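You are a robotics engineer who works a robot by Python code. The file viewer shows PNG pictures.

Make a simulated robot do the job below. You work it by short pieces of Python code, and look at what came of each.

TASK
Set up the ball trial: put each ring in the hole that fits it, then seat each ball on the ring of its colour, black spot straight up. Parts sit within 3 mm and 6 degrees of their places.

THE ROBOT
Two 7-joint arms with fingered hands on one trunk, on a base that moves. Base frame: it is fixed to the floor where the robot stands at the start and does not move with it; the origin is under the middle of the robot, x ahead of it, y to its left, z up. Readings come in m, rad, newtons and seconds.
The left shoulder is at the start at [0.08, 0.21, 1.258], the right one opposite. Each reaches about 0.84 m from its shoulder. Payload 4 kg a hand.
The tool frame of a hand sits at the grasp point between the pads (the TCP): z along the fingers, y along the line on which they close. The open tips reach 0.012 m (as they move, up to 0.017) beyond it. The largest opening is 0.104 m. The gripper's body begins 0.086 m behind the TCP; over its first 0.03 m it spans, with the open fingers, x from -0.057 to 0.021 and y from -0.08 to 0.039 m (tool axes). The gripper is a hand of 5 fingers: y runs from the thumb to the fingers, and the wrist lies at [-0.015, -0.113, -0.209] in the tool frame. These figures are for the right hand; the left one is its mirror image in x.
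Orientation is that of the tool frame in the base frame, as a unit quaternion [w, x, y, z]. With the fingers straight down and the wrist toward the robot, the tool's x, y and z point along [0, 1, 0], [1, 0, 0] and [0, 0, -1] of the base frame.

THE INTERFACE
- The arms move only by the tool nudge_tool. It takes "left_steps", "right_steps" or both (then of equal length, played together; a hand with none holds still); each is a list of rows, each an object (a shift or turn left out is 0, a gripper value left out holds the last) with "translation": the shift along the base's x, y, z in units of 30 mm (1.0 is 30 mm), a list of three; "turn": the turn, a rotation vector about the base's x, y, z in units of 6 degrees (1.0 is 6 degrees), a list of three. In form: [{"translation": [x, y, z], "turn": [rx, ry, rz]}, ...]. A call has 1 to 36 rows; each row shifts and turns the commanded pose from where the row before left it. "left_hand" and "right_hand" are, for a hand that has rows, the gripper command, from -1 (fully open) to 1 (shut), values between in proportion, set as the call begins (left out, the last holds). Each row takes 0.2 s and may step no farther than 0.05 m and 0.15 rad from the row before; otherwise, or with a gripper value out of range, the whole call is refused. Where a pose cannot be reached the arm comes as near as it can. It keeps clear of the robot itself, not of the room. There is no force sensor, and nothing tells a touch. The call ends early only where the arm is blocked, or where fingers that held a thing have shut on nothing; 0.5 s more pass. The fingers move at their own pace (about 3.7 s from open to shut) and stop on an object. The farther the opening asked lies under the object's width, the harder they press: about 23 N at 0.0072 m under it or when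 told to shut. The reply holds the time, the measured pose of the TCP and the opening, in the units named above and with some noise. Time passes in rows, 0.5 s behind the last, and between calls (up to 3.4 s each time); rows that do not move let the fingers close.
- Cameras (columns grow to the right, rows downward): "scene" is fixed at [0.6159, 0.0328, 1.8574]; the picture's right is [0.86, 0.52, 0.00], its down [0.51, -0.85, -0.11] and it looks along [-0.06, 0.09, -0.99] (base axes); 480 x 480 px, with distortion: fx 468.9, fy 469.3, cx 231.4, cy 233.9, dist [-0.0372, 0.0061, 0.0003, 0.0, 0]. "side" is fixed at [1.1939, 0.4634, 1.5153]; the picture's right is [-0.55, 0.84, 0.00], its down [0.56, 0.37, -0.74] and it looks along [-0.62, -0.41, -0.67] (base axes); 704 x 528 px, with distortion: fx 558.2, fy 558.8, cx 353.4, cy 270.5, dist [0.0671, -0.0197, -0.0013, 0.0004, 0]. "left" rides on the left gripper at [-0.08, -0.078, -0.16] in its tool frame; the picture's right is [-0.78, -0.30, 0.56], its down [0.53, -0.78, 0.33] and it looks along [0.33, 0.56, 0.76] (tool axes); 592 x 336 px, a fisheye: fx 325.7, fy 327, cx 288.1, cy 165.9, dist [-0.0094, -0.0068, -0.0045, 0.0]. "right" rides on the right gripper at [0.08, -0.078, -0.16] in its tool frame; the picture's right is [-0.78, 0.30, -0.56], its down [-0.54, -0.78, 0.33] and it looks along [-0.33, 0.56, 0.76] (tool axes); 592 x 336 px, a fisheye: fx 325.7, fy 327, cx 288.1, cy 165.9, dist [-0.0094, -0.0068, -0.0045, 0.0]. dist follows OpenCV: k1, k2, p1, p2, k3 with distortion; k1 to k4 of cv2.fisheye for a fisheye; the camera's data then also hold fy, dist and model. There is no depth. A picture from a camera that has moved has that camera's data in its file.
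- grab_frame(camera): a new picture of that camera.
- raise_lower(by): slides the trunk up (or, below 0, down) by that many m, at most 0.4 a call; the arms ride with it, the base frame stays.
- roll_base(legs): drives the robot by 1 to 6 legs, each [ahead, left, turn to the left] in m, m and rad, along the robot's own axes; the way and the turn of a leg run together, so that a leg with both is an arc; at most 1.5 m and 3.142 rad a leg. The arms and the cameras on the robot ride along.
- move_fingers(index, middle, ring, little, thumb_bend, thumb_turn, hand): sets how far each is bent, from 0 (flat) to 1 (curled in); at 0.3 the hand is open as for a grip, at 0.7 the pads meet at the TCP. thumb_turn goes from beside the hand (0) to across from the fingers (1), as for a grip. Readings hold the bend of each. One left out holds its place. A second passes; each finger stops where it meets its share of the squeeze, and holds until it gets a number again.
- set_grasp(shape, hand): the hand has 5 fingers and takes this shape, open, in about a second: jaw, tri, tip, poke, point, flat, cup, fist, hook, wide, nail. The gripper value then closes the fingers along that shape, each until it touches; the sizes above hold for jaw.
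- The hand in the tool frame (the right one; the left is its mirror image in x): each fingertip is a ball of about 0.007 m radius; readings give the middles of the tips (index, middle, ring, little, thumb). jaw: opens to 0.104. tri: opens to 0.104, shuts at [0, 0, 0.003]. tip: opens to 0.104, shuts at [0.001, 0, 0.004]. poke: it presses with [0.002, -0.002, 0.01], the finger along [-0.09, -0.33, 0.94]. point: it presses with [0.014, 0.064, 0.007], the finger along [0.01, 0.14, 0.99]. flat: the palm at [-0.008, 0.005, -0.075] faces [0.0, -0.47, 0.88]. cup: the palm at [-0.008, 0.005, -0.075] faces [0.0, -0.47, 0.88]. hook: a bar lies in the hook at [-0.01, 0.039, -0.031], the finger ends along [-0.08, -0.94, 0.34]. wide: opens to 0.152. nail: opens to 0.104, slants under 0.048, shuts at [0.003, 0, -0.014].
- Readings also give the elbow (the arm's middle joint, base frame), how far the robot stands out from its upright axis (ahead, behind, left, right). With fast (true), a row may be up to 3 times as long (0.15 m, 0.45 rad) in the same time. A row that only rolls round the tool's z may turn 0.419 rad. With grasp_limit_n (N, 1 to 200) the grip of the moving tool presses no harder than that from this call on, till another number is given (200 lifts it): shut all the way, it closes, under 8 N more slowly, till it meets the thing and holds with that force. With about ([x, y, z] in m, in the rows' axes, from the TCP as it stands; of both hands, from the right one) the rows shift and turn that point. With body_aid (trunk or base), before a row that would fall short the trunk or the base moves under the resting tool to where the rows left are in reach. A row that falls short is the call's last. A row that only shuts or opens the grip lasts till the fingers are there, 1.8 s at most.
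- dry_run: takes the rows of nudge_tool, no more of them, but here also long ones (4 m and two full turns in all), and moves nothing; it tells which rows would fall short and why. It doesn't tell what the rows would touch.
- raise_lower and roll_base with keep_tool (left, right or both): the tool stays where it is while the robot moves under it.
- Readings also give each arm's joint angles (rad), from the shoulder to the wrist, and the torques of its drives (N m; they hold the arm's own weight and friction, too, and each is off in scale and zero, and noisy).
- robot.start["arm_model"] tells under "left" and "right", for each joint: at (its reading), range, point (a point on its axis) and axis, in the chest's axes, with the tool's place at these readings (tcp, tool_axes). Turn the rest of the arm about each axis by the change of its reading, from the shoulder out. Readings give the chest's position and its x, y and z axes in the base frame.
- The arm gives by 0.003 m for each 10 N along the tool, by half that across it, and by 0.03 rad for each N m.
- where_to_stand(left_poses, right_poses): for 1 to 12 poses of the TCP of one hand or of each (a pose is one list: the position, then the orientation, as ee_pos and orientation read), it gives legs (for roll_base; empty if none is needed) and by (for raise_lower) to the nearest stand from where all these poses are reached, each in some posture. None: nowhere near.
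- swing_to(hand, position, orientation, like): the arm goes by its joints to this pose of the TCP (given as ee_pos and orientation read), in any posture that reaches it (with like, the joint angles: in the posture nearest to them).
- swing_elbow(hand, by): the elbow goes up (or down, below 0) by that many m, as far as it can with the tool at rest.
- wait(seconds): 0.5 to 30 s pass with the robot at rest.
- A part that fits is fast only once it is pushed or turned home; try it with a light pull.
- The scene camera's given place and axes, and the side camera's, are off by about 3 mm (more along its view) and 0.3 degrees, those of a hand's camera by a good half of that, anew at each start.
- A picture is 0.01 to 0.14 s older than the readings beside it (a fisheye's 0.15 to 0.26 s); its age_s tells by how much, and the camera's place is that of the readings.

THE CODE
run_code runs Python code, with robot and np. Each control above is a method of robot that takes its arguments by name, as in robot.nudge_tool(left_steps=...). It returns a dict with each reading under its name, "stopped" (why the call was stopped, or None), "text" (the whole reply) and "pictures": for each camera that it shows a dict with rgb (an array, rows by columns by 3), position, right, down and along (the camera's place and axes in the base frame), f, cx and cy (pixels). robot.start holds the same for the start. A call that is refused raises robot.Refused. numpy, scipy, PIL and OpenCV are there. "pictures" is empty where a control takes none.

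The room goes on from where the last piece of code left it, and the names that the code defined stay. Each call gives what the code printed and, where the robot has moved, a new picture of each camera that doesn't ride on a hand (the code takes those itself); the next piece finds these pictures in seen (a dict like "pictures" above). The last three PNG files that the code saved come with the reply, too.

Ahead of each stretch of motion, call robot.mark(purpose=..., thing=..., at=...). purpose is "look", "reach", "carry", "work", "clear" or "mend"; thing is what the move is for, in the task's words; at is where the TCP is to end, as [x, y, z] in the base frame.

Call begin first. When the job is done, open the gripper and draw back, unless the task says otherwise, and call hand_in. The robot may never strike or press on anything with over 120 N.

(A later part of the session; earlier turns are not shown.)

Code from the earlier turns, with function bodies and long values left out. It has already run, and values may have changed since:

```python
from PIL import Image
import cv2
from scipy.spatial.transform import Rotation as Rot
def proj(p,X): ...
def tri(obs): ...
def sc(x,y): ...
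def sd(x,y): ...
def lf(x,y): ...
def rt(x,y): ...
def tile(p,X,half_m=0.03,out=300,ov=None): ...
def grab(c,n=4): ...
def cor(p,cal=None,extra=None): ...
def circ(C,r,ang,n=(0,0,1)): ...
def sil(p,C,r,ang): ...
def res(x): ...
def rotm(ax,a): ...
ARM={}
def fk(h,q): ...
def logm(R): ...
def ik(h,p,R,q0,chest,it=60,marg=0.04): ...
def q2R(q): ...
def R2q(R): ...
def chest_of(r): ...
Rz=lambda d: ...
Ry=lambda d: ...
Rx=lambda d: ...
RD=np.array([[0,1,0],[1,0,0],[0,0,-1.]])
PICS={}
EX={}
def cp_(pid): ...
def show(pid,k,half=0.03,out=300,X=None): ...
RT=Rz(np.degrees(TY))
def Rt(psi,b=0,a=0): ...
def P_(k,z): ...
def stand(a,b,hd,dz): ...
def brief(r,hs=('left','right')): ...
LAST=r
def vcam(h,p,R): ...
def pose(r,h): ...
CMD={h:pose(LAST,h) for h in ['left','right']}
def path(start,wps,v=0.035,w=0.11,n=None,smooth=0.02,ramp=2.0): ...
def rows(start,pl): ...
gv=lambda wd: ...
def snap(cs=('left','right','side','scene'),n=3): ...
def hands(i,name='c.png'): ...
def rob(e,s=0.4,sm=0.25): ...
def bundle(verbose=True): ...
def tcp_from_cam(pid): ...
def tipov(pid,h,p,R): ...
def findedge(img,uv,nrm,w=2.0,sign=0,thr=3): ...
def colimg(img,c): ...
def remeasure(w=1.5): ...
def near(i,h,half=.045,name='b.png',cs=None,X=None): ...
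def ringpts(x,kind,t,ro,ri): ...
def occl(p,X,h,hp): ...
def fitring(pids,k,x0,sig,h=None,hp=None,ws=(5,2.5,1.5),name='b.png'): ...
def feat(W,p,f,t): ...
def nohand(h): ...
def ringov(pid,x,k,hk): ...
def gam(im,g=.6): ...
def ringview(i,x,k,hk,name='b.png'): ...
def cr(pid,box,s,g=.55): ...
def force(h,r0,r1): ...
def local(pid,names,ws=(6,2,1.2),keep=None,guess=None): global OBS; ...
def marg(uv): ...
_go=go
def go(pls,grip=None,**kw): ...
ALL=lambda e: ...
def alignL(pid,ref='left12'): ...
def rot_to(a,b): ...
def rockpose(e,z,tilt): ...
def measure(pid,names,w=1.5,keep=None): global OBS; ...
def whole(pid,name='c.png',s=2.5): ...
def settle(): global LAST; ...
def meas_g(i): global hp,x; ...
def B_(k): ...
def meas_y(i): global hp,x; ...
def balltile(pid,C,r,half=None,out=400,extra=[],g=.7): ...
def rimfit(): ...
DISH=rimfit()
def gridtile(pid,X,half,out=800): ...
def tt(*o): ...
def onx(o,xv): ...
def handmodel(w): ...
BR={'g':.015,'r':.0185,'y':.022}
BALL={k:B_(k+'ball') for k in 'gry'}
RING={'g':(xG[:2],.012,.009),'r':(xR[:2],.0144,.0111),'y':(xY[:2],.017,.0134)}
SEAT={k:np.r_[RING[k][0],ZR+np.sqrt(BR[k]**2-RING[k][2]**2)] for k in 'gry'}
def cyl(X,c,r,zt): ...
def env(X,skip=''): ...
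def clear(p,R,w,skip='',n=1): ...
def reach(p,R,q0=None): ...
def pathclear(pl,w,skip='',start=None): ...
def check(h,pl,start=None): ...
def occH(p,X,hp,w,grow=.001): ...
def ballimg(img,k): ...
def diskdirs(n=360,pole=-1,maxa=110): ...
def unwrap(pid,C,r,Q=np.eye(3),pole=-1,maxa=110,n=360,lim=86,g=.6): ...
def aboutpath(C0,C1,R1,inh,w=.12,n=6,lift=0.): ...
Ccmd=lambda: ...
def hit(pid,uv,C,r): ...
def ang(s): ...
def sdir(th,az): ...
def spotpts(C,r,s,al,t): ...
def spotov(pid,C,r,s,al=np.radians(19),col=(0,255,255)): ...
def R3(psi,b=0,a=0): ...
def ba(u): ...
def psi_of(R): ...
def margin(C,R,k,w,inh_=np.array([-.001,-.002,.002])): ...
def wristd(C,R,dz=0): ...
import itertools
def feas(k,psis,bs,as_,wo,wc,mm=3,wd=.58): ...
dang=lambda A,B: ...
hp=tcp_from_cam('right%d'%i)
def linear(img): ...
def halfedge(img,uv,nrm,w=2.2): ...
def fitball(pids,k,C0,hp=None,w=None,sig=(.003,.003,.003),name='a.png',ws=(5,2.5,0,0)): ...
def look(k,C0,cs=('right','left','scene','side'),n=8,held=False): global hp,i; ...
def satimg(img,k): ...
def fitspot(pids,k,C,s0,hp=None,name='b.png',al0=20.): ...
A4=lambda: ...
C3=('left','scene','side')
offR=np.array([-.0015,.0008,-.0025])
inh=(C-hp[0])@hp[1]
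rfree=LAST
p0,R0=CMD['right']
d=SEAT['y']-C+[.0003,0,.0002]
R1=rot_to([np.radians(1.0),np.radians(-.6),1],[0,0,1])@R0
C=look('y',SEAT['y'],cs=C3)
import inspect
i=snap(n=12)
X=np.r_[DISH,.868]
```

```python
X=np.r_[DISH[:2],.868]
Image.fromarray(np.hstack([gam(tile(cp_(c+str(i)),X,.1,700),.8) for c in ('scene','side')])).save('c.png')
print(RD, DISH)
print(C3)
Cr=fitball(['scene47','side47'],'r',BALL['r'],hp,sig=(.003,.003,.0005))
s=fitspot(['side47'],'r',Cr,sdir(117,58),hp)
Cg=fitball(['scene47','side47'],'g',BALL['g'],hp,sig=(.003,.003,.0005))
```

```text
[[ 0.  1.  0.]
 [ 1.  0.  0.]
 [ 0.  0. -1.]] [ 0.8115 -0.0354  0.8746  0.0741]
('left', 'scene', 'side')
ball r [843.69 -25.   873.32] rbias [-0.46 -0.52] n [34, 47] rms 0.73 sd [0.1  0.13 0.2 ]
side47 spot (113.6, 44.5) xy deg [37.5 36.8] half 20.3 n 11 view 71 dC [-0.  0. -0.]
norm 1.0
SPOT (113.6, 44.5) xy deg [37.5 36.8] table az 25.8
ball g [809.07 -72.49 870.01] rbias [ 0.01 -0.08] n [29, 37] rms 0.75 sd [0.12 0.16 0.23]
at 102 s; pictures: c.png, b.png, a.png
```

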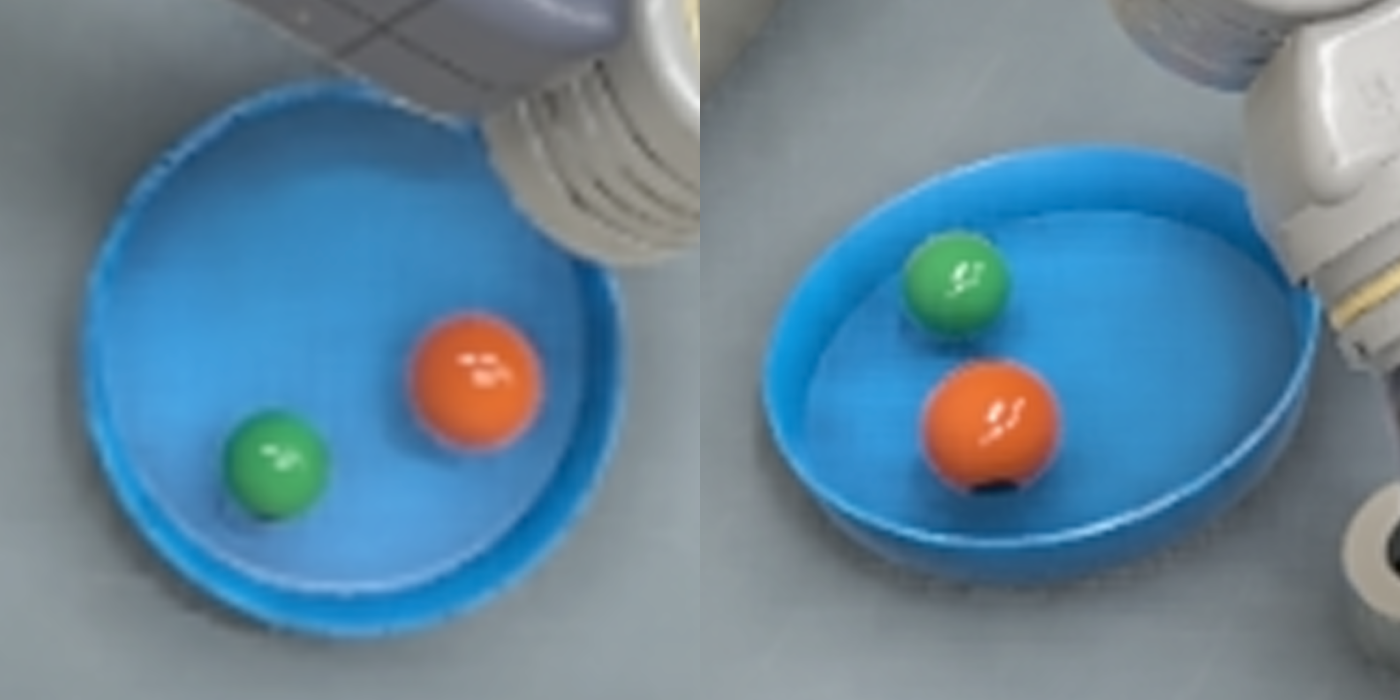

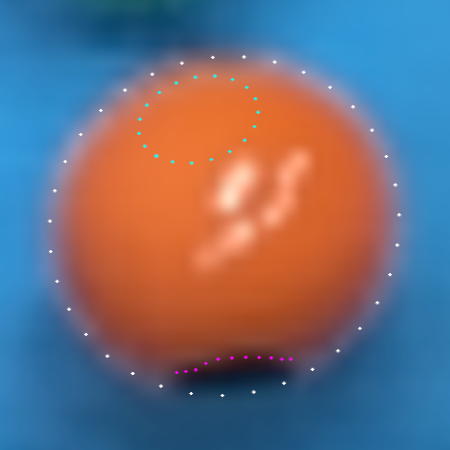

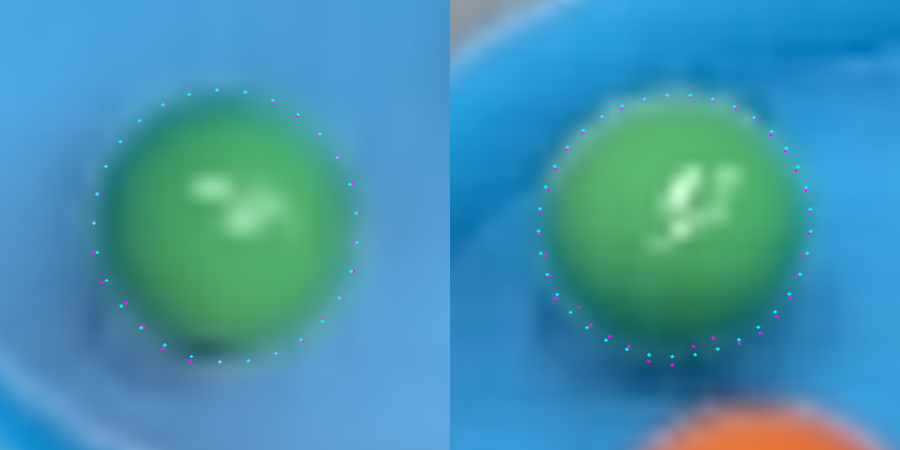

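```python
import time
BALL['y']=np.array([.8317,.2501,.916]); BALL['r']=np.array([.8437,-.0250,.8733]); BALL['g']=np.array([.8091,-.0725,.8703])
def marg_many(C,Rs,k,w,inh_=np.array([-.001,-.001,.002])):
    P,N=handmodel(w); big=np.array([.012 if n in('cam','wrist','bracket') else .003 if n in ('ring','little','palm1','palm2') else 0 for n in N])
    X=C+np.einsum('nij,pj->npi',Rs,P[:,:3]-inh_); D=env(X.reshape(-1,3),k)
    return np.min([ (d.reshape(len(Rs),-1)-P[:,3]-big).min(1) for d in D.values()],0)*1000
def wr_many(C,Rs,dz=0):
    ch=chest_of(LAST); sh=ch[0]+ch[1]@ARM['right']['pt'][1]+[0,0,dz]; return np.linalg.norm(C+Rs@np.array([-.015,-.111,-.211])-sh,axis=1)
G=np.array(list(itertools.product(range(-120,131,10),range(-75,76,5),range(-60,46,5))))
t0=time.time(); RS=np.array([R3(*g) for g in G]); print(len(G),time.time()-t0)
def table(C,k,ws,inh_=np.array([-.001,-.001,.002])):
    m=np.min([np.concatenate([marg_many(C,RS[j:j+2000],k,w,inh_) for j in range(0,len(RS),2000)]) for w in ws],0); return m,wr_many(C,RS)
mD,wD=table(BALL['r'],'r',(.046,.035)); mS,wS=table(SEAT['r'],'r',(.047,.035)); print(time.time()-t0)
sr=sdir(116,53)
for mm in (1.5,2.5,3.5):
    d=(mD>=mm)&(wD<.575); s_=(mS>=mm)&(wS<.575); print(mm,d.sum(),s_.sum())
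    st=np.einsum('nji,j->ni',RS[d],sr); ut=RS[s_][:,2,:]
    A=np.degrees(np.arccos(np.clip(st@ut.T,-1,1))); o=np.argsort(A.min(1))[:8]
    for j in o: l=A[j].argmin(); print(G[d][j],round(mD[d][j],1),round(wD[d][j],3),'->',G[s_][l],round(mS[s_][l],1),round(wS[s_][l],3),'gap',round(A[j,l],1))
for psi in range(-120,131,10):
    d=(mD>=2.5)&(wD<.575)&(G[:,0]==psi)
    print(psi,d.sum(), (G[d][:,1].min(),G[d][:,1].max(),G[d][:,2].min(),G[d][:,2].max()) if d.any() else '')
```

```text
17732 0.37160444259643555
4.55206561088562
1.5 242 3224
[-70 -20 -10] 2.8 0.563 -> [-30  65   5] 2.6 0.413 gap 31.1
[-70 -15 -10] 3.3 0.545 -> [-30  65   5] 2.6 0.413 gap 35.7
[-70 -15  -5] 1.7 0.543 -> [-20  70  -5] 3.2 0.44 gap 36.3
[-80 -15 -10] 3.4 0.569 -> [-30  65   5] 2.6 0.413 gap 38.9
[-80 -15  -5] 4.3 0.565 -> [-30  65   5] 2.6 0.413 gap 39.7
[-70 -10 -10] 3.4 0.527 -> [-30  65   5] 2.6 0.413 gap 40.3
[-80 -15   0] 2.5 0.562 -> [-30  65   5] 2.6 0.413 gap 40.5
[-70 -10  -5] 2.3 0.525 -> [-20  70  -5] 3.2 0.44 gap 40.6
2.5 160 2732
[-70 -20 -10] 2.8 0.563 -> [-30  65   5] 2.6 0.413 gap 31.1
[-70 -15 -10] 3.3 0.545 -> [-30  65   5] 2.6 0.413 gap 35.7
[-80 -15 -10] 3.4 0.569 -> [-30  65   5] 2.6 0.413 gap 38.9
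[-80 -15  -5] 4.3 0.565 -> [-30  65   5] 2.6 0.413 gap 39.7
[-70 -10 -10] 3.4 0.527 -> [-30  65   5] 2.6 0.413 gap 40.3
[-80 -15   0] 2.5 0.562 -> [-30  65   5] 2.6 0.413 gap 40.5
[-80 -10 -10] 3.4 0.551 -> [-30  65   5] 2.6 0.413 gap 43.0
[-80 -10  -5] 4.9 0.547 -> [-30  65   5] 2.6 0.413 gap 44.0
3.5 119 2151
[-80 -15  -5] 4.3 0.565 -> [-20  65   0] 5.1 0.427 gap 42.6
[-80 -10  -5] 4.9 0.547 -> [-20  65   0] 5.1 0.427 gap 46.6
[-70  -5 -10] 3.5 0.51 -> [-20  65   0] 5.1 0.427 gap 46.8
[-80  -5 -10] 3.5 0.533 -> [-20  65   0] 5.1 0.427 gap 49.9
[-80  -5  -5] 5.5 0.529 -> [-20  65   0] 5.1 0.427 gap 50.8
[-70   0 -10] 3.6 0.493 -> [-20  65   0] 5.1 0.427 gap 51.5
[-80  -5   0] 4.1 0.526 -> [-20  65   0] 5.1 0.427 gap 51.7
[-90 -10  -5] 6.0 0.568 -> [-20  65   0] 5.1 0.427 gap 52.0
-120 4 (np.int64(10), np.int64(30), np.int64(-10), np.int64(-5))
-110 26 (np.int64(-5), np.int64(40), np.int64(-10), np.int64(10))
-100 31 (np.int64(-10), np.int64(35), np.int64(-10), np.int64(10))
-90 30 (np.int64(-10), np.int64(25), np.int64(-10), np.int64(10))
-80 31 (np.int64(-15), np.int64(25), np.int64(-10), np.int64(5))
-70 20 (np.int64(-20), np.int64(20), np.int64(-10), np.int64(5))
-60 3 (np.int64(10), np.int64(20), np.int64(-10), np.int64(-10))
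-50 1 (np.int64(25), np.int64(25), np.int64(-10), np.int64(-10))
-40 1 (np.int64(30), np.int64(30), np.int64(-10), np.int64(-10))
-30 0 
-20 0 
-10 0 
0 0 
10 0 
20 0 
30 0 
40 0 
50 0 
60 2 (np.int64(-25), np.int64(-20), np.int64(0), np.int64(0))
70 7 (np.int64(-35), np.int64(-10), np.int64(-5), np.int64(5))
80 2 (np.int64(-15), np.int64(-10), np.int64(5), np.int64(5))
90 1 (np.int64(0), np.int64(0), np.int64(10), np.int64(10))
100 1 (np.int64(0), np.int64(0), np.int64(10), np.int64(10))
110 0 
120 0 
130 0
at 102 s; pictures: none, as the robot has not moved
```

```python
print(ARM['right']['rng'].round(2).tolist(), np.round(LAST['right_joint angles'],2))
for g in [(-70,0,-10),(-75,-5,-7),(-80,-10,-5),(-80,-5,-5),(-80,0,-5),(-80,10,-5),(-90,0,-5),(-90,10,0),(70,-20,0)]:
    R=R3(*g); print(g,reach(BALL['r'],R),round(wristd(BALL['r'],R),3),clear(BALL['r']-R@np.array([-.001,-.001,.002]),R,.048,'r',3))
for g in [(-60,40,0),(-50,50,0),(-40,50,0),(-30,55,0),(-20,55,0),(-20,65,0),(0,55,0),(-40,-20,0),(-20,-30,0),(0,-30,0)]:
    R=R3(*g); print(g,reach(SEAT['r'],R),round(wristd(SEAT['r'],R),3),clear(SEAT['r']-R@np.array([-.001,-.001,.002]),R,.048,'r',3))
```

```text
[[-1.87, 1.87], [-1.15, 2.16], [-2.57, 2.57], [0.03, 2.57], [-2.86, 2.86], [-2.01, 2.01], [-3.0, 3.0]] [-0.24  1.11  1.42  0.8  -0.16 -1.16 -0.59]
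(-70, 0, -10) (np.float64(0.0002), [-0.51, 1.11, 1.62, 1.08, -1.97, -0.87, 1.22], [0.46, -0.03, 1.13]) 0.493 [(3.4, 'thumb', 'floor'), (3.5, 'index', 'rim'), (7.0, 'thumb', 'table')]
(-75, -5, -7) (np.float64(0.0), [-0.4, 1.11, 1.49, 0.92, -1.93, -1.1, 1.27], [0.48, -0.06, 1.12]) 0.519 [(3.9, 'index', 'rim'), (4.9, 'thumb', 'floor'), (8.5, 'thumb', 'table')]
(-80, -10, -5) (np.float64(0.0), [-0.27, 1.14, 1.42, 0.72, -1.94, -1.29, 1.34], [0.51, -0.08, 1.13]) 0.547 [(4.4, 'index', 'rim'), (5.9, 'thumb', 'floor'), (9.5, 'thumb', 'table')]
(-80, -5, -5) (np.float64(0.0), [-0.34, 1.14, 1.49, 0.85, -1.94, -1.17, 1.33], [0.49, -0.07, 1.13]) 0.529 [(5.0, 'index', 'rim'), (6.0, 'thumb', 'floor'), (9.6, 'thumb', 'table')]
(-80, 0, -5) (np.float64(0.0), [-0.41, 1.15, 1.57, 0.97, -1.95, -1.05, 1.34], [0.48, -0.05, 1.14]) 0.512 [(5.3, 'index', 'rim'), (6.1, 'thumb', 'floor'), (9.7, 'thumb', 'table')]
(-80, 10, -5) (np.float64(0.0), [-0.49, 1.25, 1.83, 1.15, -2.09, -0.74, 1.4], [0.48, -0.03, 1.17]) 0.481 [(5.8, 'index', 'rim'), (6.3, 'thumb', 'floor'), (9.9, 'thumb', 'table')]
(-90, 0, -5) (np.float64(0.0001), [-0.33, 1.18, 1.58, 0.82, -2.05, -1.19, 1.55], [0.5, -0.07, 1.14]) 0.533 [(6.1, 'thumb', 'floor'), (8.5, 'index', 'rim'), (9.7, 'thumb', 'table')]
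(-90, 10, 0) (np.float64(0.0), [-0.42, 1.27, 1.8, 1.06, -2.08, -0.89, 1.52], [0.49, -0.04, 1.17]) 0.496 [(7.0, 'middle', 'floor'), (8.4, 'index', 'rim'), (10.6, 'middle', 'table')]
(70, -20, 0) (np.float64(0.0), [0.04, 0.82, 1.08, 1.17, 0.02, -1.58, -2.05], [0.48, -0.17, 1.05]) 0.478 [(4.4, 'middle', 'rim'), (5.0, 'index', 'floor'), (8.4, 'thumb', 'ballg')]
(-60, 40, 0) (np.float64(0.0), [-0.89, 1.59, 2.37, 1.39, -0.82, 0.19, 0.12], [0.39, 0.04, 1.28]) 0.434 [(10.6, 'middle', 'board'), (12.1, 'middle', 'ringr'), (37.2, 'little', 'ringg')]
(-50, 50, 0) (np.float64(0.0), [-1.12, 1.2, 2.02, 1.5, -0.15, -0.21, -0.04], [0.32, 0.05, 1.16]) 0.411 [(9.9, 'middle', 'board'), (11.7, 'middle', 'ringr'), (36.4, 'index', 'bally')]
(-40, 50, 0) (np.float64(0.0001), [-1.09, 1.09, 1.93, 1.54, -0.05, -0.46, -0.12], [0.32, 0.03, 1.13]) 0.402 [(9.9, 'middle', 'board'), (11.7, 'middle', 'ringr'), (32.2, 'index', 'bally')]
(-30, 55, 0) (np.float64(0.0), [-1.01, 1.0, 1.91, 1.53, 0.22, -0.72, -0.33], [0.34, 0.01, 1.1]) 0.404 [(9.7, 'middle', 'board'), (11.5, 'middle', 'ringr'), (29.6, 'index', 'bally')]
(-20, 55, 0) (np.float64(0.0), [-0.89, 0.97, 1.86, 1.49, 0.21, -0.95, -0.42], [0.37, 0.0, 1.09]) 0.414 [(9.7, 'middle', 'board'), (11.5, 'middle', 'ringr'), (27.7, 'index', 'bally')]
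(-20, 65, 0) (np.float64(0.0), [-0.83, 0.97, 1.97, 1.43, 0.42, -1.04, -0.55], [0.38, -0.0, 1.1]) 0.427 [(8.1, 'ring', 'board'), (11.3, 'middle', 'ringr'), (28.4, 'index', 'bally')]
(0, 55, 0) (np.float64(0.0001), [-0.59, 0.97, 1.72, 1.3, 0.13, -1.31, -0.57], [0.43, -0.04, 1.09]) 0.454 [(9.7, 'middle', 'board'), (11.5, 'middle', 'ringr'), (19.9, 'middle', 'bally')]
(-40, -20, 0) (np.float64(0.0), [-0.62, 1.24, 1.29, 0.51, -1.9, -1.41, 1.08], [0.45, -0.01, 1.15]) 0.571 [(11.8, 'index', 'board'), (13.2, 'thumb', 'ringr'), (19.3, 'index', 'bally')]
(-20, -30, 0) (np.float64(0.0001), [-0.7, 1.14, 1.14, 0.62, -1.79, -1.32, 0.72], [0.42, -0.0, 1.13]) 0.561 [(10.4, 'index', 'board'), (12.5, 'index', 'ringr'), (15.6, 'index', 'bally')]
(0, -30, 0) (np.float64(0.0001), [-0.86, 0.99, 1.09, 0.98, -1.5, -1.09, 0.27], [0.37, -0.01, 1.08]) 0.513 [(10.4, 'index', 'board'), (12.5, 'index', 'ringr'), (19.0, 'middle', 'bally')]
at 102 s; pictures: none, as the robot has not moved
```

```python
from scipy.optimize import minimize
def dR(A,B): return float(np.degrees(np.linalg.norm(logm(A@B.T))))
def plan2(k,R0,s,wo,wc,Rnext=None,x0s=None,mm=5,wl=.56,wt=(.5,1,1,.3)):
    def build(x):
        R1=R3(*x[:3]); R2=R3(*x[3:6]); s1=R1@R0.T@s; Rf=Rz(x[6])@rot_to(s1,[0,0,1])@R2; return R1,R2,Rf,s1
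    def f(x):
        R1,R2,Rf,s1=build(x); Rs=np.array([R1,R2,Rf]); m=np.minimum(marg_many(SEAT[k],Rs,k,wo),marg_many(SEAT[k],Rs,k,wc)); w=wr_many(SEAT[k],Rs)
        return wt[0]*dR(R0,R1)+wt[1]*dR(R1,R2)+wt[2]*dR(R2,Rf)+(wt[3]*dR(Rf,Rnext) if Rnext is not None else 0)+20*(np.maximum(mm-m,0)**2).sum()+1e5*(np.maximum(w-wl,0)**2).sum()
    out=[]
    for x0 in x0s:
        o=minimize(f,x0,method='Powell',options=dict(maxfev=1500,xtol=.1,ftol=1e-4)); R1,R2,Rf,s1=build(o.x)
        print(round(o.fun,1),o.x[:3].round(),o.x[3:6].round(),'final',round(psi_of(Rf)),np.round(ba(Rf[2])),'s1',ang(s1@RT),'turns',round(dR(R0,R1)),round(dR(R1,R2)),round(dR(R2,Rf)),marg_many(SEAT[k],np.array([R1,R2,Rf]),k,wo).round(1)); out.append((o.fun,R1,R2,Rf))
    return out
R0=R3(-83,-8,-4)
print(reach(BALL['r'],R0),wristd(BALL['r'],R0),clear(BALL['r']-R0@np.array([-.001,-.001,.002]),R0,.048,'r',3))
o=plan2('r',R0,sr,.05,.035,Rt(-5,10),[[-45,55,0,-45,0,0,0],[-25,55,5,-25,-20,0,0],[-65,55,5,-30,-10,0,0]])
```

```text
(np.float64(0.0), [-0.27, 1.15, 1.44, 0.74, -1.95, -1.28, 1.38], [0.51, -0.08, 1.13]) 0.5452334158268621 [(5.2, 'index', 'rim'), (6.5, 'thumb', 'floor'), (10.1, 'thumb', 'table')]
164.0 [-60.  47.   4.] [-40.   2. -10.] final -26 [65.  1.] s1 (63.5, 57.2) turns 60 50 66 [ 8.  10.1  5. ]
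165.7 [-55.  40.   4.] [-31.  -4.  -5.] final -25 [65.  1.] s1 (69.4, 61.8) turns 56 51 70 [ 8.1 12.5  5. ]
165.5 [-48.  43.   4.] [-27.  -2. -11.] final -25 [65.  1.] s1 (67.0, 69.1) turns 62 50 67 [8.2 9.8 5. ]
at 102 s; pictures: none, as the robot has not moved
```

```python
R0=R3(-83,-6,-4); inh0=np.array([-.001,-.001,.002])
p,R=CMD['right']; offD=np.array([-.0005,0,-.003])
pg=BALL['r']-R0@inh0-offD; ph=pg+[0,0,.042]
p1=p+R@np.array([.001,-.0025,-.006]); p2=p+R@np.array([.010,-.003,-.040])
Rm=Rot.from_rotvec(logm(R0@R.T)*.6).as_matrix()@R
pl=path(CMD['right'],[(p1,R,.006),(p2,R,.018),((p2*.35+ph*.65)+[0,0,.04],Rm),(ph,R0,.03)],v=.035,w=.125)
pathclear(pl,.0574); ok=check('right',pl)
```

```text
clear [(5.5, 'thumb', 'bally'), (6.4, 'thumb', 'bally'), (7.9, 'middle', 'bally'), (13.1, 'middle', 'bally'), (21.8, 'middle', 'bally'), (30.6, 'index', 'bally'), (41.8, 'index', 'bally'), (57.3, 'index', 'bally'), (75.5, 'index', 'bally'), (80.0, 'middle', 'G'), (80.0, 'middle', 'G'), (82.7, 'middle', 'G'), (79.9, 'middle', 'rim'), (71.5, 'middle', 'rim'), (56.3, 'middle', 'ballr'), (43.6, 'middle', 'ballr'), (34.3, 'middle', 'ballr'), (30.1, 'middle', 'ballr'), (29.9, 'middle', 'ballr'), (27.5, 'thumb', 'ballr')]
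right 20 rows; ik worst 0.0002 q [-0.29  1.09  1.13  0.88 -1.64 -1.42  1.25] elbow min b,z -0.093 1.111
every row is in reach
at 102 s; pictures: scene, side
```

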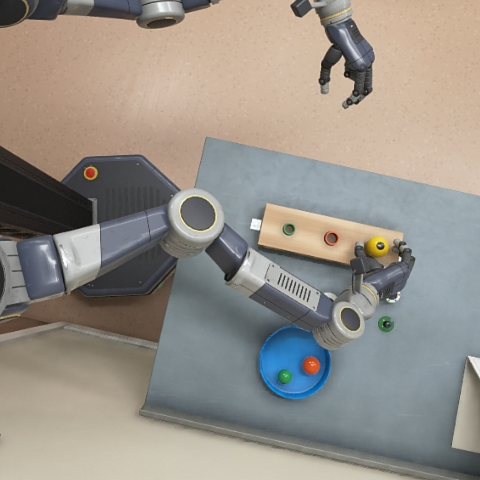

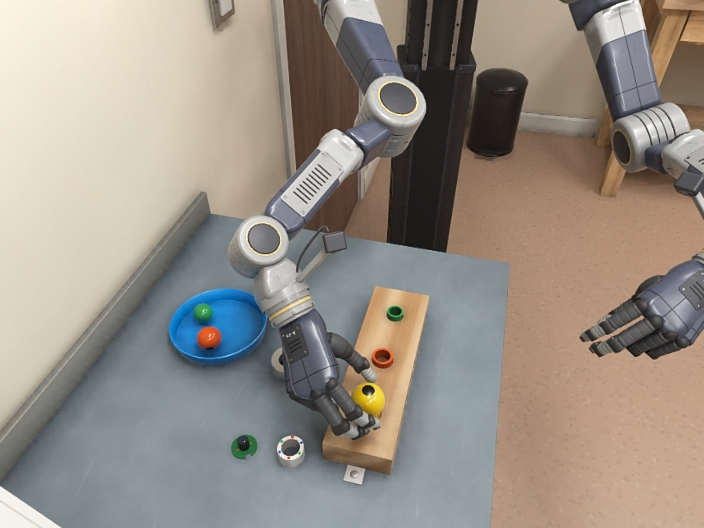

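```python
robot.mark(purpose='reach',thing='red ball',at=[float(v) for v in pg])
go({'right':pl+[pl[-1]]},grasp_limit_n=8)
i=snap(n=8); alignL('left%d'%i); hands(i); near(i,'right',half=.07,X=BALL['r']+[0,0,.02])
```

```text
right err mm [ 0.3  1.4 -3.9] deg [-0.25 -0.07  0.34]
t 106.1 stopped None
right [0.846, -0.0239, 0.9163] [0.048, 0.973, 0.223, -0.043] w 0.0573 bend [0.48, 0.48, 0.95, 0.96, 0.48, 1.0]
  tips [[0.0085, 0.0358, 0.004], [-0.0091, 0.0365, 0.0046], [-0.0245, -0.0067, -0.055], [-0.0378, -0.0081, -0.062], [0.0004, -0.0371, 0.003]]
  q [-0.297, 1.086, 1.147, 0.895, -1.649, -1.407, 1.239] elbow [0.4946, 0.08, 1.1126] tau [1.09, 15.39, -3.93, 2.42, -0.83, 0.07, 0.2]
snap 48
left48 align [ 0.15 -0.66  0.4   0.03  0.16 -0.14] 95 0.33
at 106 s; pictures: scene, side, c.png, b.png
```

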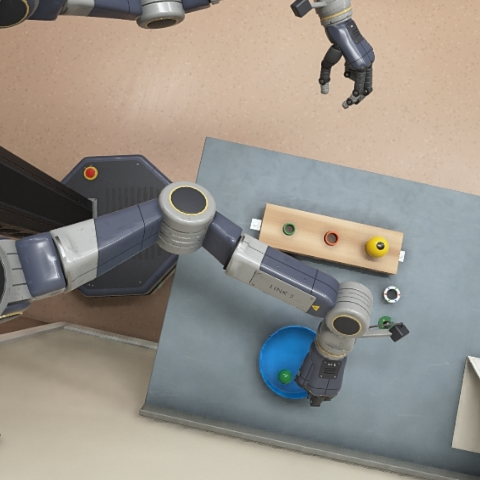

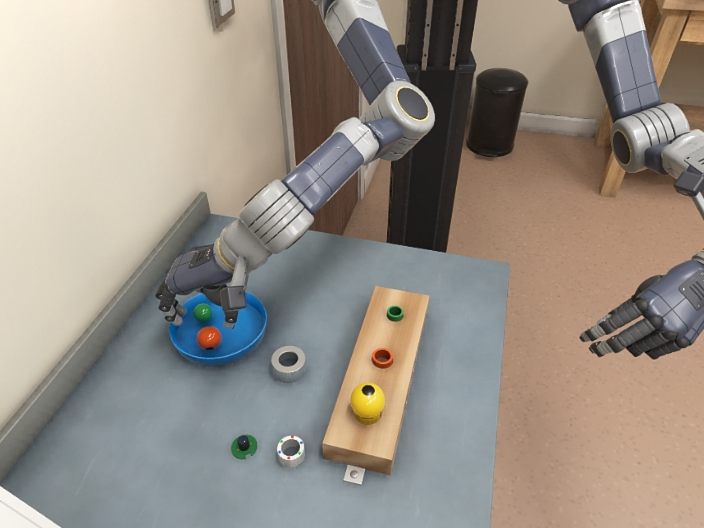

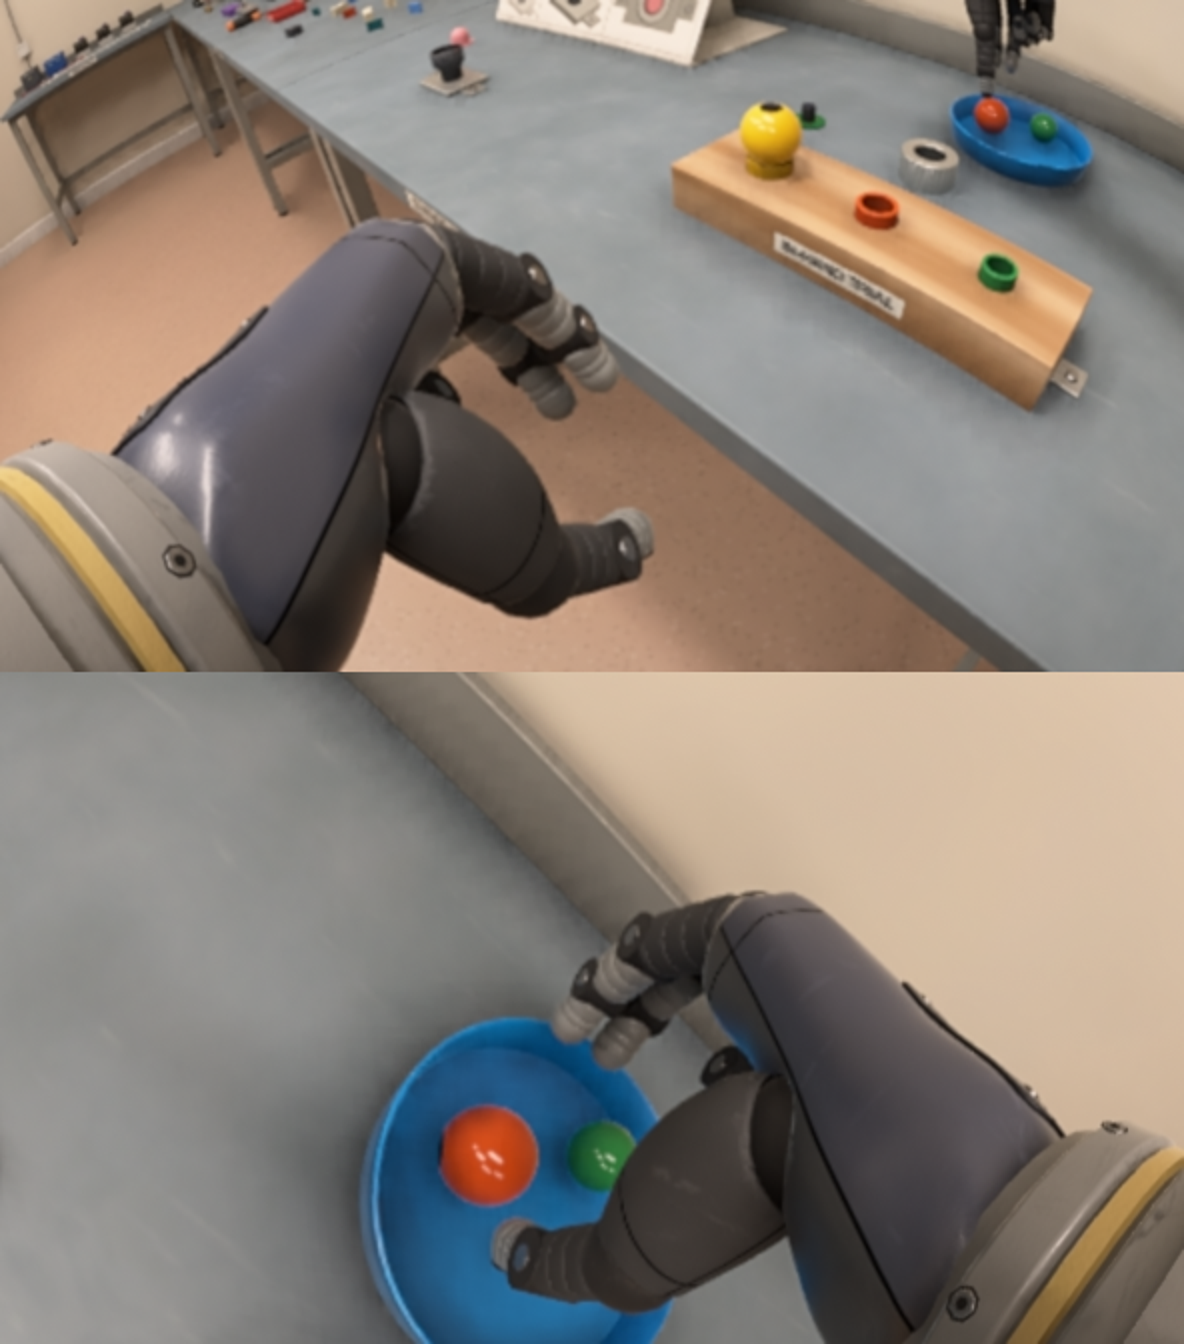

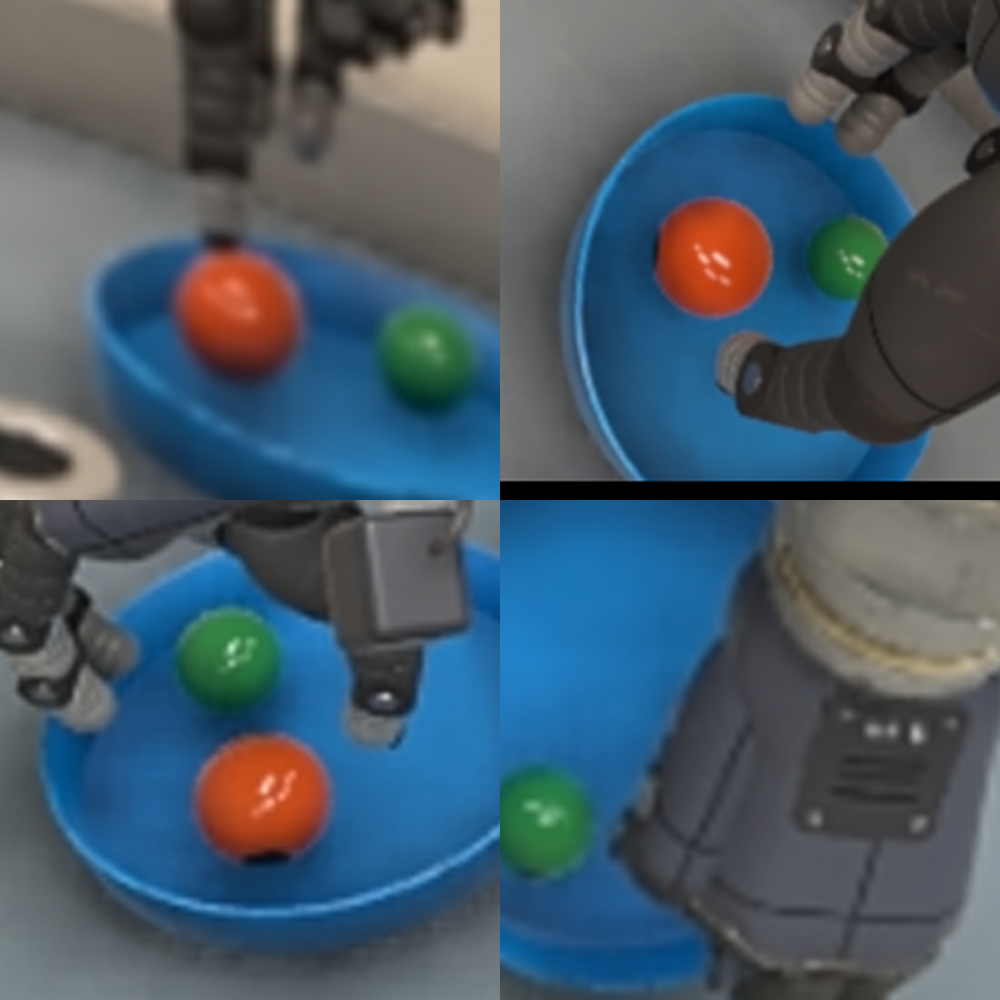

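```python
EX['right48']=np.zeros(6); hp=tcp_from_cam('right48'); print('off',((hp[0]-CMD['right'][0])*1000).round(1))
Cy=fitball(['left48','scene48','side48'],'y',BALL['y'],hp,name=None); sy=fitspot(['left48','scene48','side48'],'y',Cy,np.array([0,0.001,1.]),hp,name='c.png')
Cr=fitball(['right48'],'r',BALL['r'],hp,sig=(.003,.003,.001)); print(((Cr-BALL['r'])*1000).round(1))
Cg=fitball(['right48'],'g',BALL['g'],hp,sig=(.003,.003,.001),name=None); print(((Cg-BALL['g'])*1000).round(1))
s=fitspot(['right48'],'r',Cr,sr,hp)
p_=cp_('right48'); t=np.linspace(0,6.283,80)
Image.fromarray(gam(tile(p_,BALL['r'],.08,900,[(proj(p_,circ(DISH[:3],DISH[3],t)),(255,255,0)),(proj(p_,sil(p_,BALL['r'],.018,t)),(255,255,255)),(proj(p_,sil(p_,BALL['g'],.015,t)),(255,255,255))]),.8)).save('a.png')
```

```text
off [ 0.7  0.6 -1.4]
ball y [831.97 249.87 915.87] rbias [0.09 0.22 0.17] n [43, 25, 42] rms 0.66 sd [0.09 0.07 0.16]
left48 spot (0.5, 149.4) xy deg [-0.4  0.2] half 18.0 n 16 view 63 dC [0.  0.1 0. ]
scene48 spot (1.1, 125.6) xy deg [-0.7  0.9] half 20.7 n 28 view 18 dC [-0.1 -0.1 -0. ]
side48 spot (2.0, 126.7) xy deg [-1.2  1.6] half 20.9 n 27 view 35 dC [-0. -0.  0.]
norm 1.004
SPOT (1.7, 127.8) xy deg [-1.   1.3] table az 109.1
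ball r [844.   -26.67 872.69] rbias [-0.53] n [70] rms 0.7 sd [0.33 0.79 1.22]
[ 0.3 -1.7 -0.6]
ball g [809.23 -74.11 870.07] rbias [-0.24] n [56] rms 1.13 sd [0.44 0.86 0.97]
[ 0.1 -1.6 -0.2]
right48 spot (115.4, 43.3) xy deg [37.7 35.5] half 20.0 n 9 view 83 dC [-0.  -0.1 -0.1]
norm 1.0
SPOT (115.4, 43.3) xy deg [37.7 35.5] table az 24.6
at 106 s; pictures: c.png, b.png, a.png
```

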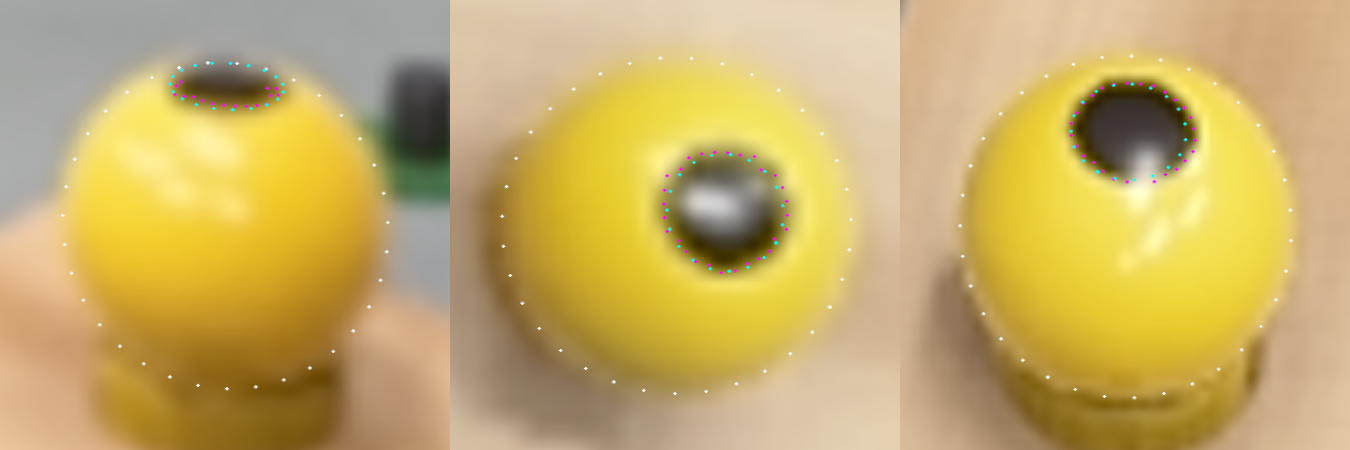

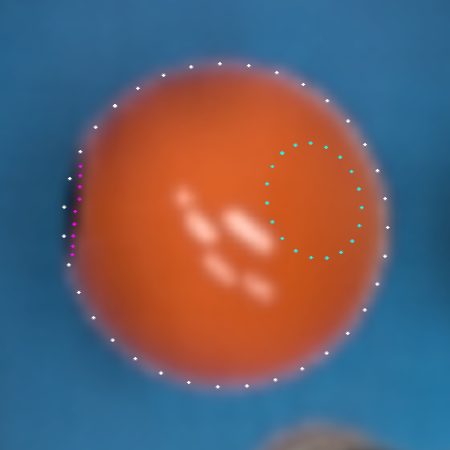

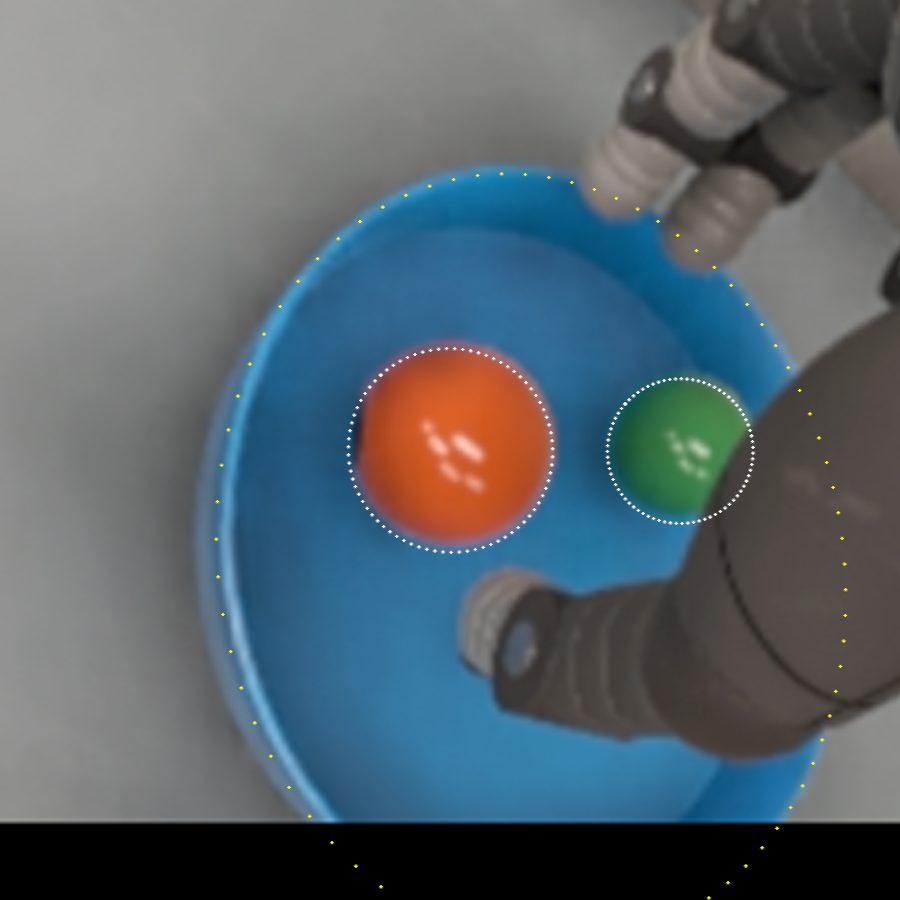

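```python
offR=np.array([-.0002,.0012,-.0028]); inh=inh0.copy(); sr=sdir(115,44)
pg=BALL['r']-R0@inh-offR
pl=path(CMD['right'],[(pg+[0,0,.015],R0,.014),(pg,R0,.008)]); pathclear(pl,.048); print(clear(pg+offR,R0,.048,'',4))
robot.mark(purpose='reach',thing='red ball',at=[float(v) for v in pg])
rfree=LAST
go({'right':pl+[pl[-1]]},{'right':gv(.048)},grasp_limit_n=8); force('right',rfree,LAST)
i=snap(n=8); alignL('left%d'%i); EX['right%d'%i]=np.zeros(6); hp=tcp_from_cam('right%d'%i); print('off',((hp[0]-CMD['right'][0])*1000).round(1))
Cr=fitball(['right%d'%i],'r',BALL['r'],hp,sig=(.003,.003,.001),name=None); print(((Cr-BALL['r'])*1000).round(1),'in hand',((Cr-hp[0])@hp[1]*1000).round(1))
near(i,'right',half=.055,X=BALL['r'],cs=['left','right','side'])
```

```text
clear [(21.7, 'thumb', 'ballr'), (14.7, 'thumb', 'ballr'), (7.9, 'thumb', 'ballr'), (5.2, 'thumb', 'ballr'), (4.9, 'thumb', 'ballr'), (4.9, 'thumb', 'ballr')]
[(5.0, 'thumb', 'ballr'), (5.4, 'index', 'rim'), (6.5, 'thumb', 'floor'), (10.1, 'thumb', 'table')]
right err mm [-2.   0.5 -3.2] deg [-0.18  0.04 -0.14]
t 107.6 stopped None
right [0.8434, -0.026, 0.8748] [0.047, 0.974, 0.219, -0.044] w 0.0484 bend [0.51, 0.51, 0.95, 0.96, 0.52, 1.0]
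  tips [[0.0092, 0.0301, 0.0032], [-0.0092, 0.0313, 0.0039], [-0.0245, -0.0067, -0.055], [-0.0367, -0.0082, -0.0624], [-0.0003, -0.0323, 0.0025]]
  q [-0.269, 1.025, 1.145, 0.813, -1.623, -1.365, 1.333] elbow [0.4928, 0.0697, 1.0946] tau [1.45, 15.37, -3.97, 2.37, -0.9, -0.01, 0.25]
snap 49
left49 align [ 0.13 -0.54  0.41  0.06 -0.02 -0.06] 96 0.27
off [-1.8 -0.7 -2.4]
ball r [843.47 -26.49 871.93] rbias [-0.53] n [70] rms 0.74 sd [0.61 1.45 1.78]
[-0.2 -1.5 -1.4] in hand [ 0.6 -0.9  3.6]
at 108 s; pictures: scene, side, b.png
```

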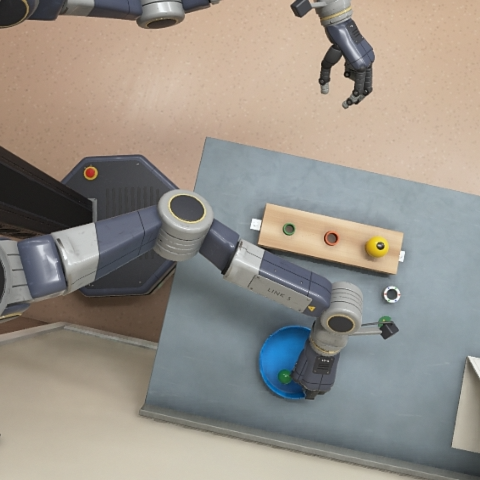

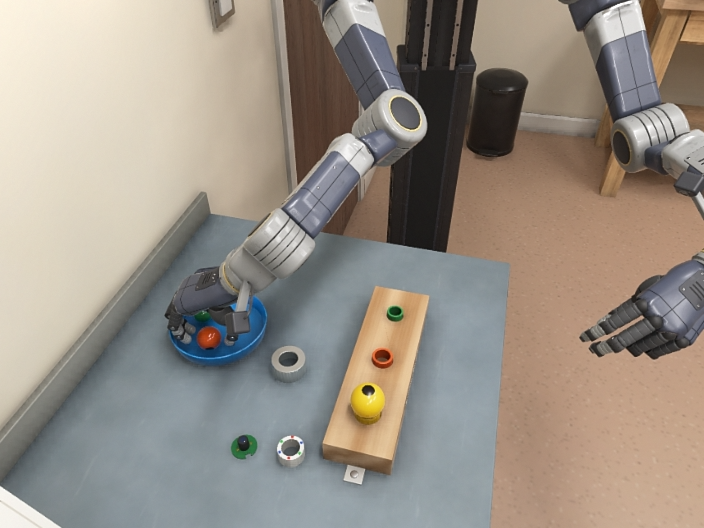

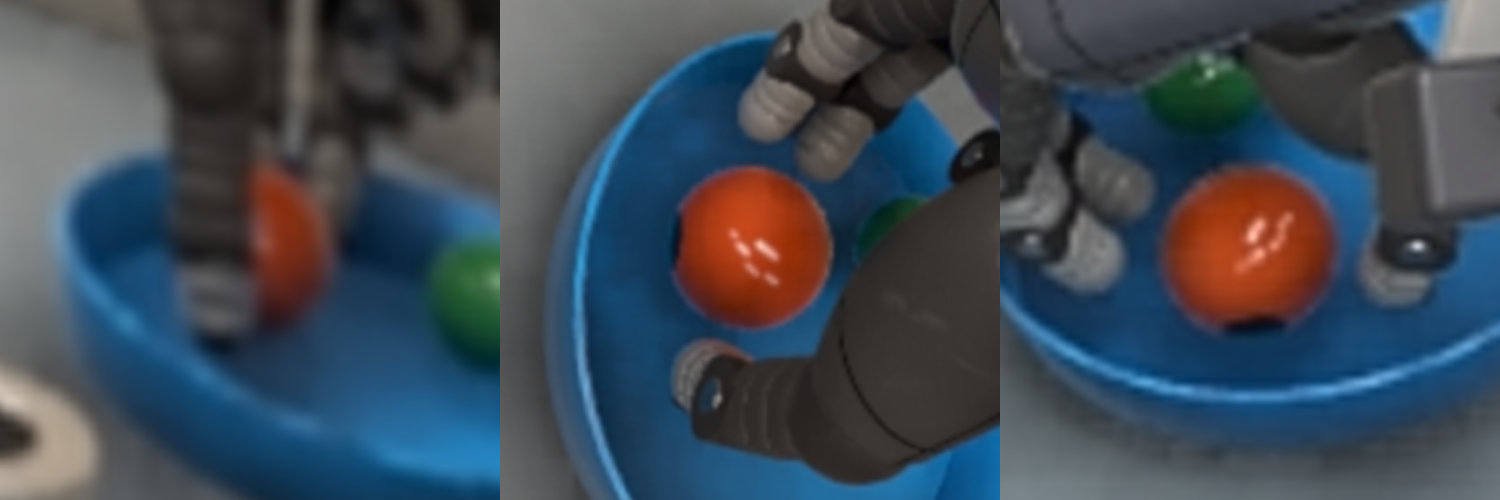

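```python
go({'right':[CMD['right']]},{'right':1},grasp_limit_n=8)
i=snap(n=8); alignL('left%d'%i); EX['right%d'%i]=np.zeros(6); hp=tcp_from_cam('right%d'%i); print('off',((hp[0]-CMD['right'][0])*1000).round(1))
Cr=fitball(['right%d'%i],'r',BALL['r'],hp,sig=(.003,.003,.001),name=None); print(((Cr-BALL['r'])*1000).round(1),'in hand',((Cr-hp[0])@hp[1]*1000).round(1))
s=fitspot(['right%d'%i],'r',Cr,sr,hp,name='a.png')
Cs=fitball(['side%d'%i],'r',BALL['r'],hp,sig=(.003,.003,.0005),name=None); s2=fitspot(['side%d'%i],'r',Cs,sr,hp,name='c.png')
near(i,'right',half=.055,X=BALL['r'],cs=['left','right','side'])
```

```text
right err mm [-1.9  0.5 -2.9] deg [-0.18  0.04 -0.14]
t 109.3 stopped None
right [0.8435, -0.026, 0.8751] [0.047, 0.974, 0.219, -0.044] w 0.0306 bend [0.58, 0.59, 0.98, 0.99, 0.58, 1.0]
  tips [[0.0086, 0.0231, 0.0045], [-0.0091, 0.0223, 0.0043], [-0.0248, -0.0074, -0.0593], [-0.0364, -0.0078, -0.0663], [0.0, -0.0222, 0.0028]]
  q [-0.269, 1.025, 1.145, 0.815, -1.625, -1.367, 1.333] elbow [0.4928, 0.0697, 1.0946] tau [1.62, 15.17, -3.98, 2.22, -0.94, -0.07, 0.29]
snap 50
left50 align [ 0.03 -0.45  0.39  0.07 -0.31  0.29] 95 0.27
off [-1.8 -0.6 -2.2]
ball r [844.34 -28.96 872.38] rbias [-0.38] n [53] rms 0.79 sd [0.47 1.14 1.37]
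[ 0.6 -4.  -0.9] in hand [0.3 1.8 3.6]
right50 spot (114.3, 45.3) xy deg [36.7 37.1] half 20.0 n 13 view 75 dC [-0.1 -0.2 -0.2]
norm 1.0
SPOT (114.3, 45.3) xy deg [36.7 37.1] table az 26.6
ball r [843.94 -26.02 873.29] rbias [-0.51] n [22] rms 1.6 sd [0.42 0.53 0.49]
side50 spot (114.0, 44.5) xy deg [37.3 36.7] half 20.1 n 11 view 71 dC [-0.1  0.1 -0. ]
norm 1.0
SPOT (114.0, 44.5) xy deg [37.3 36.7] table az 25.8
at 109 s; pictures: scene, side, a.png, c.png, b.png
```

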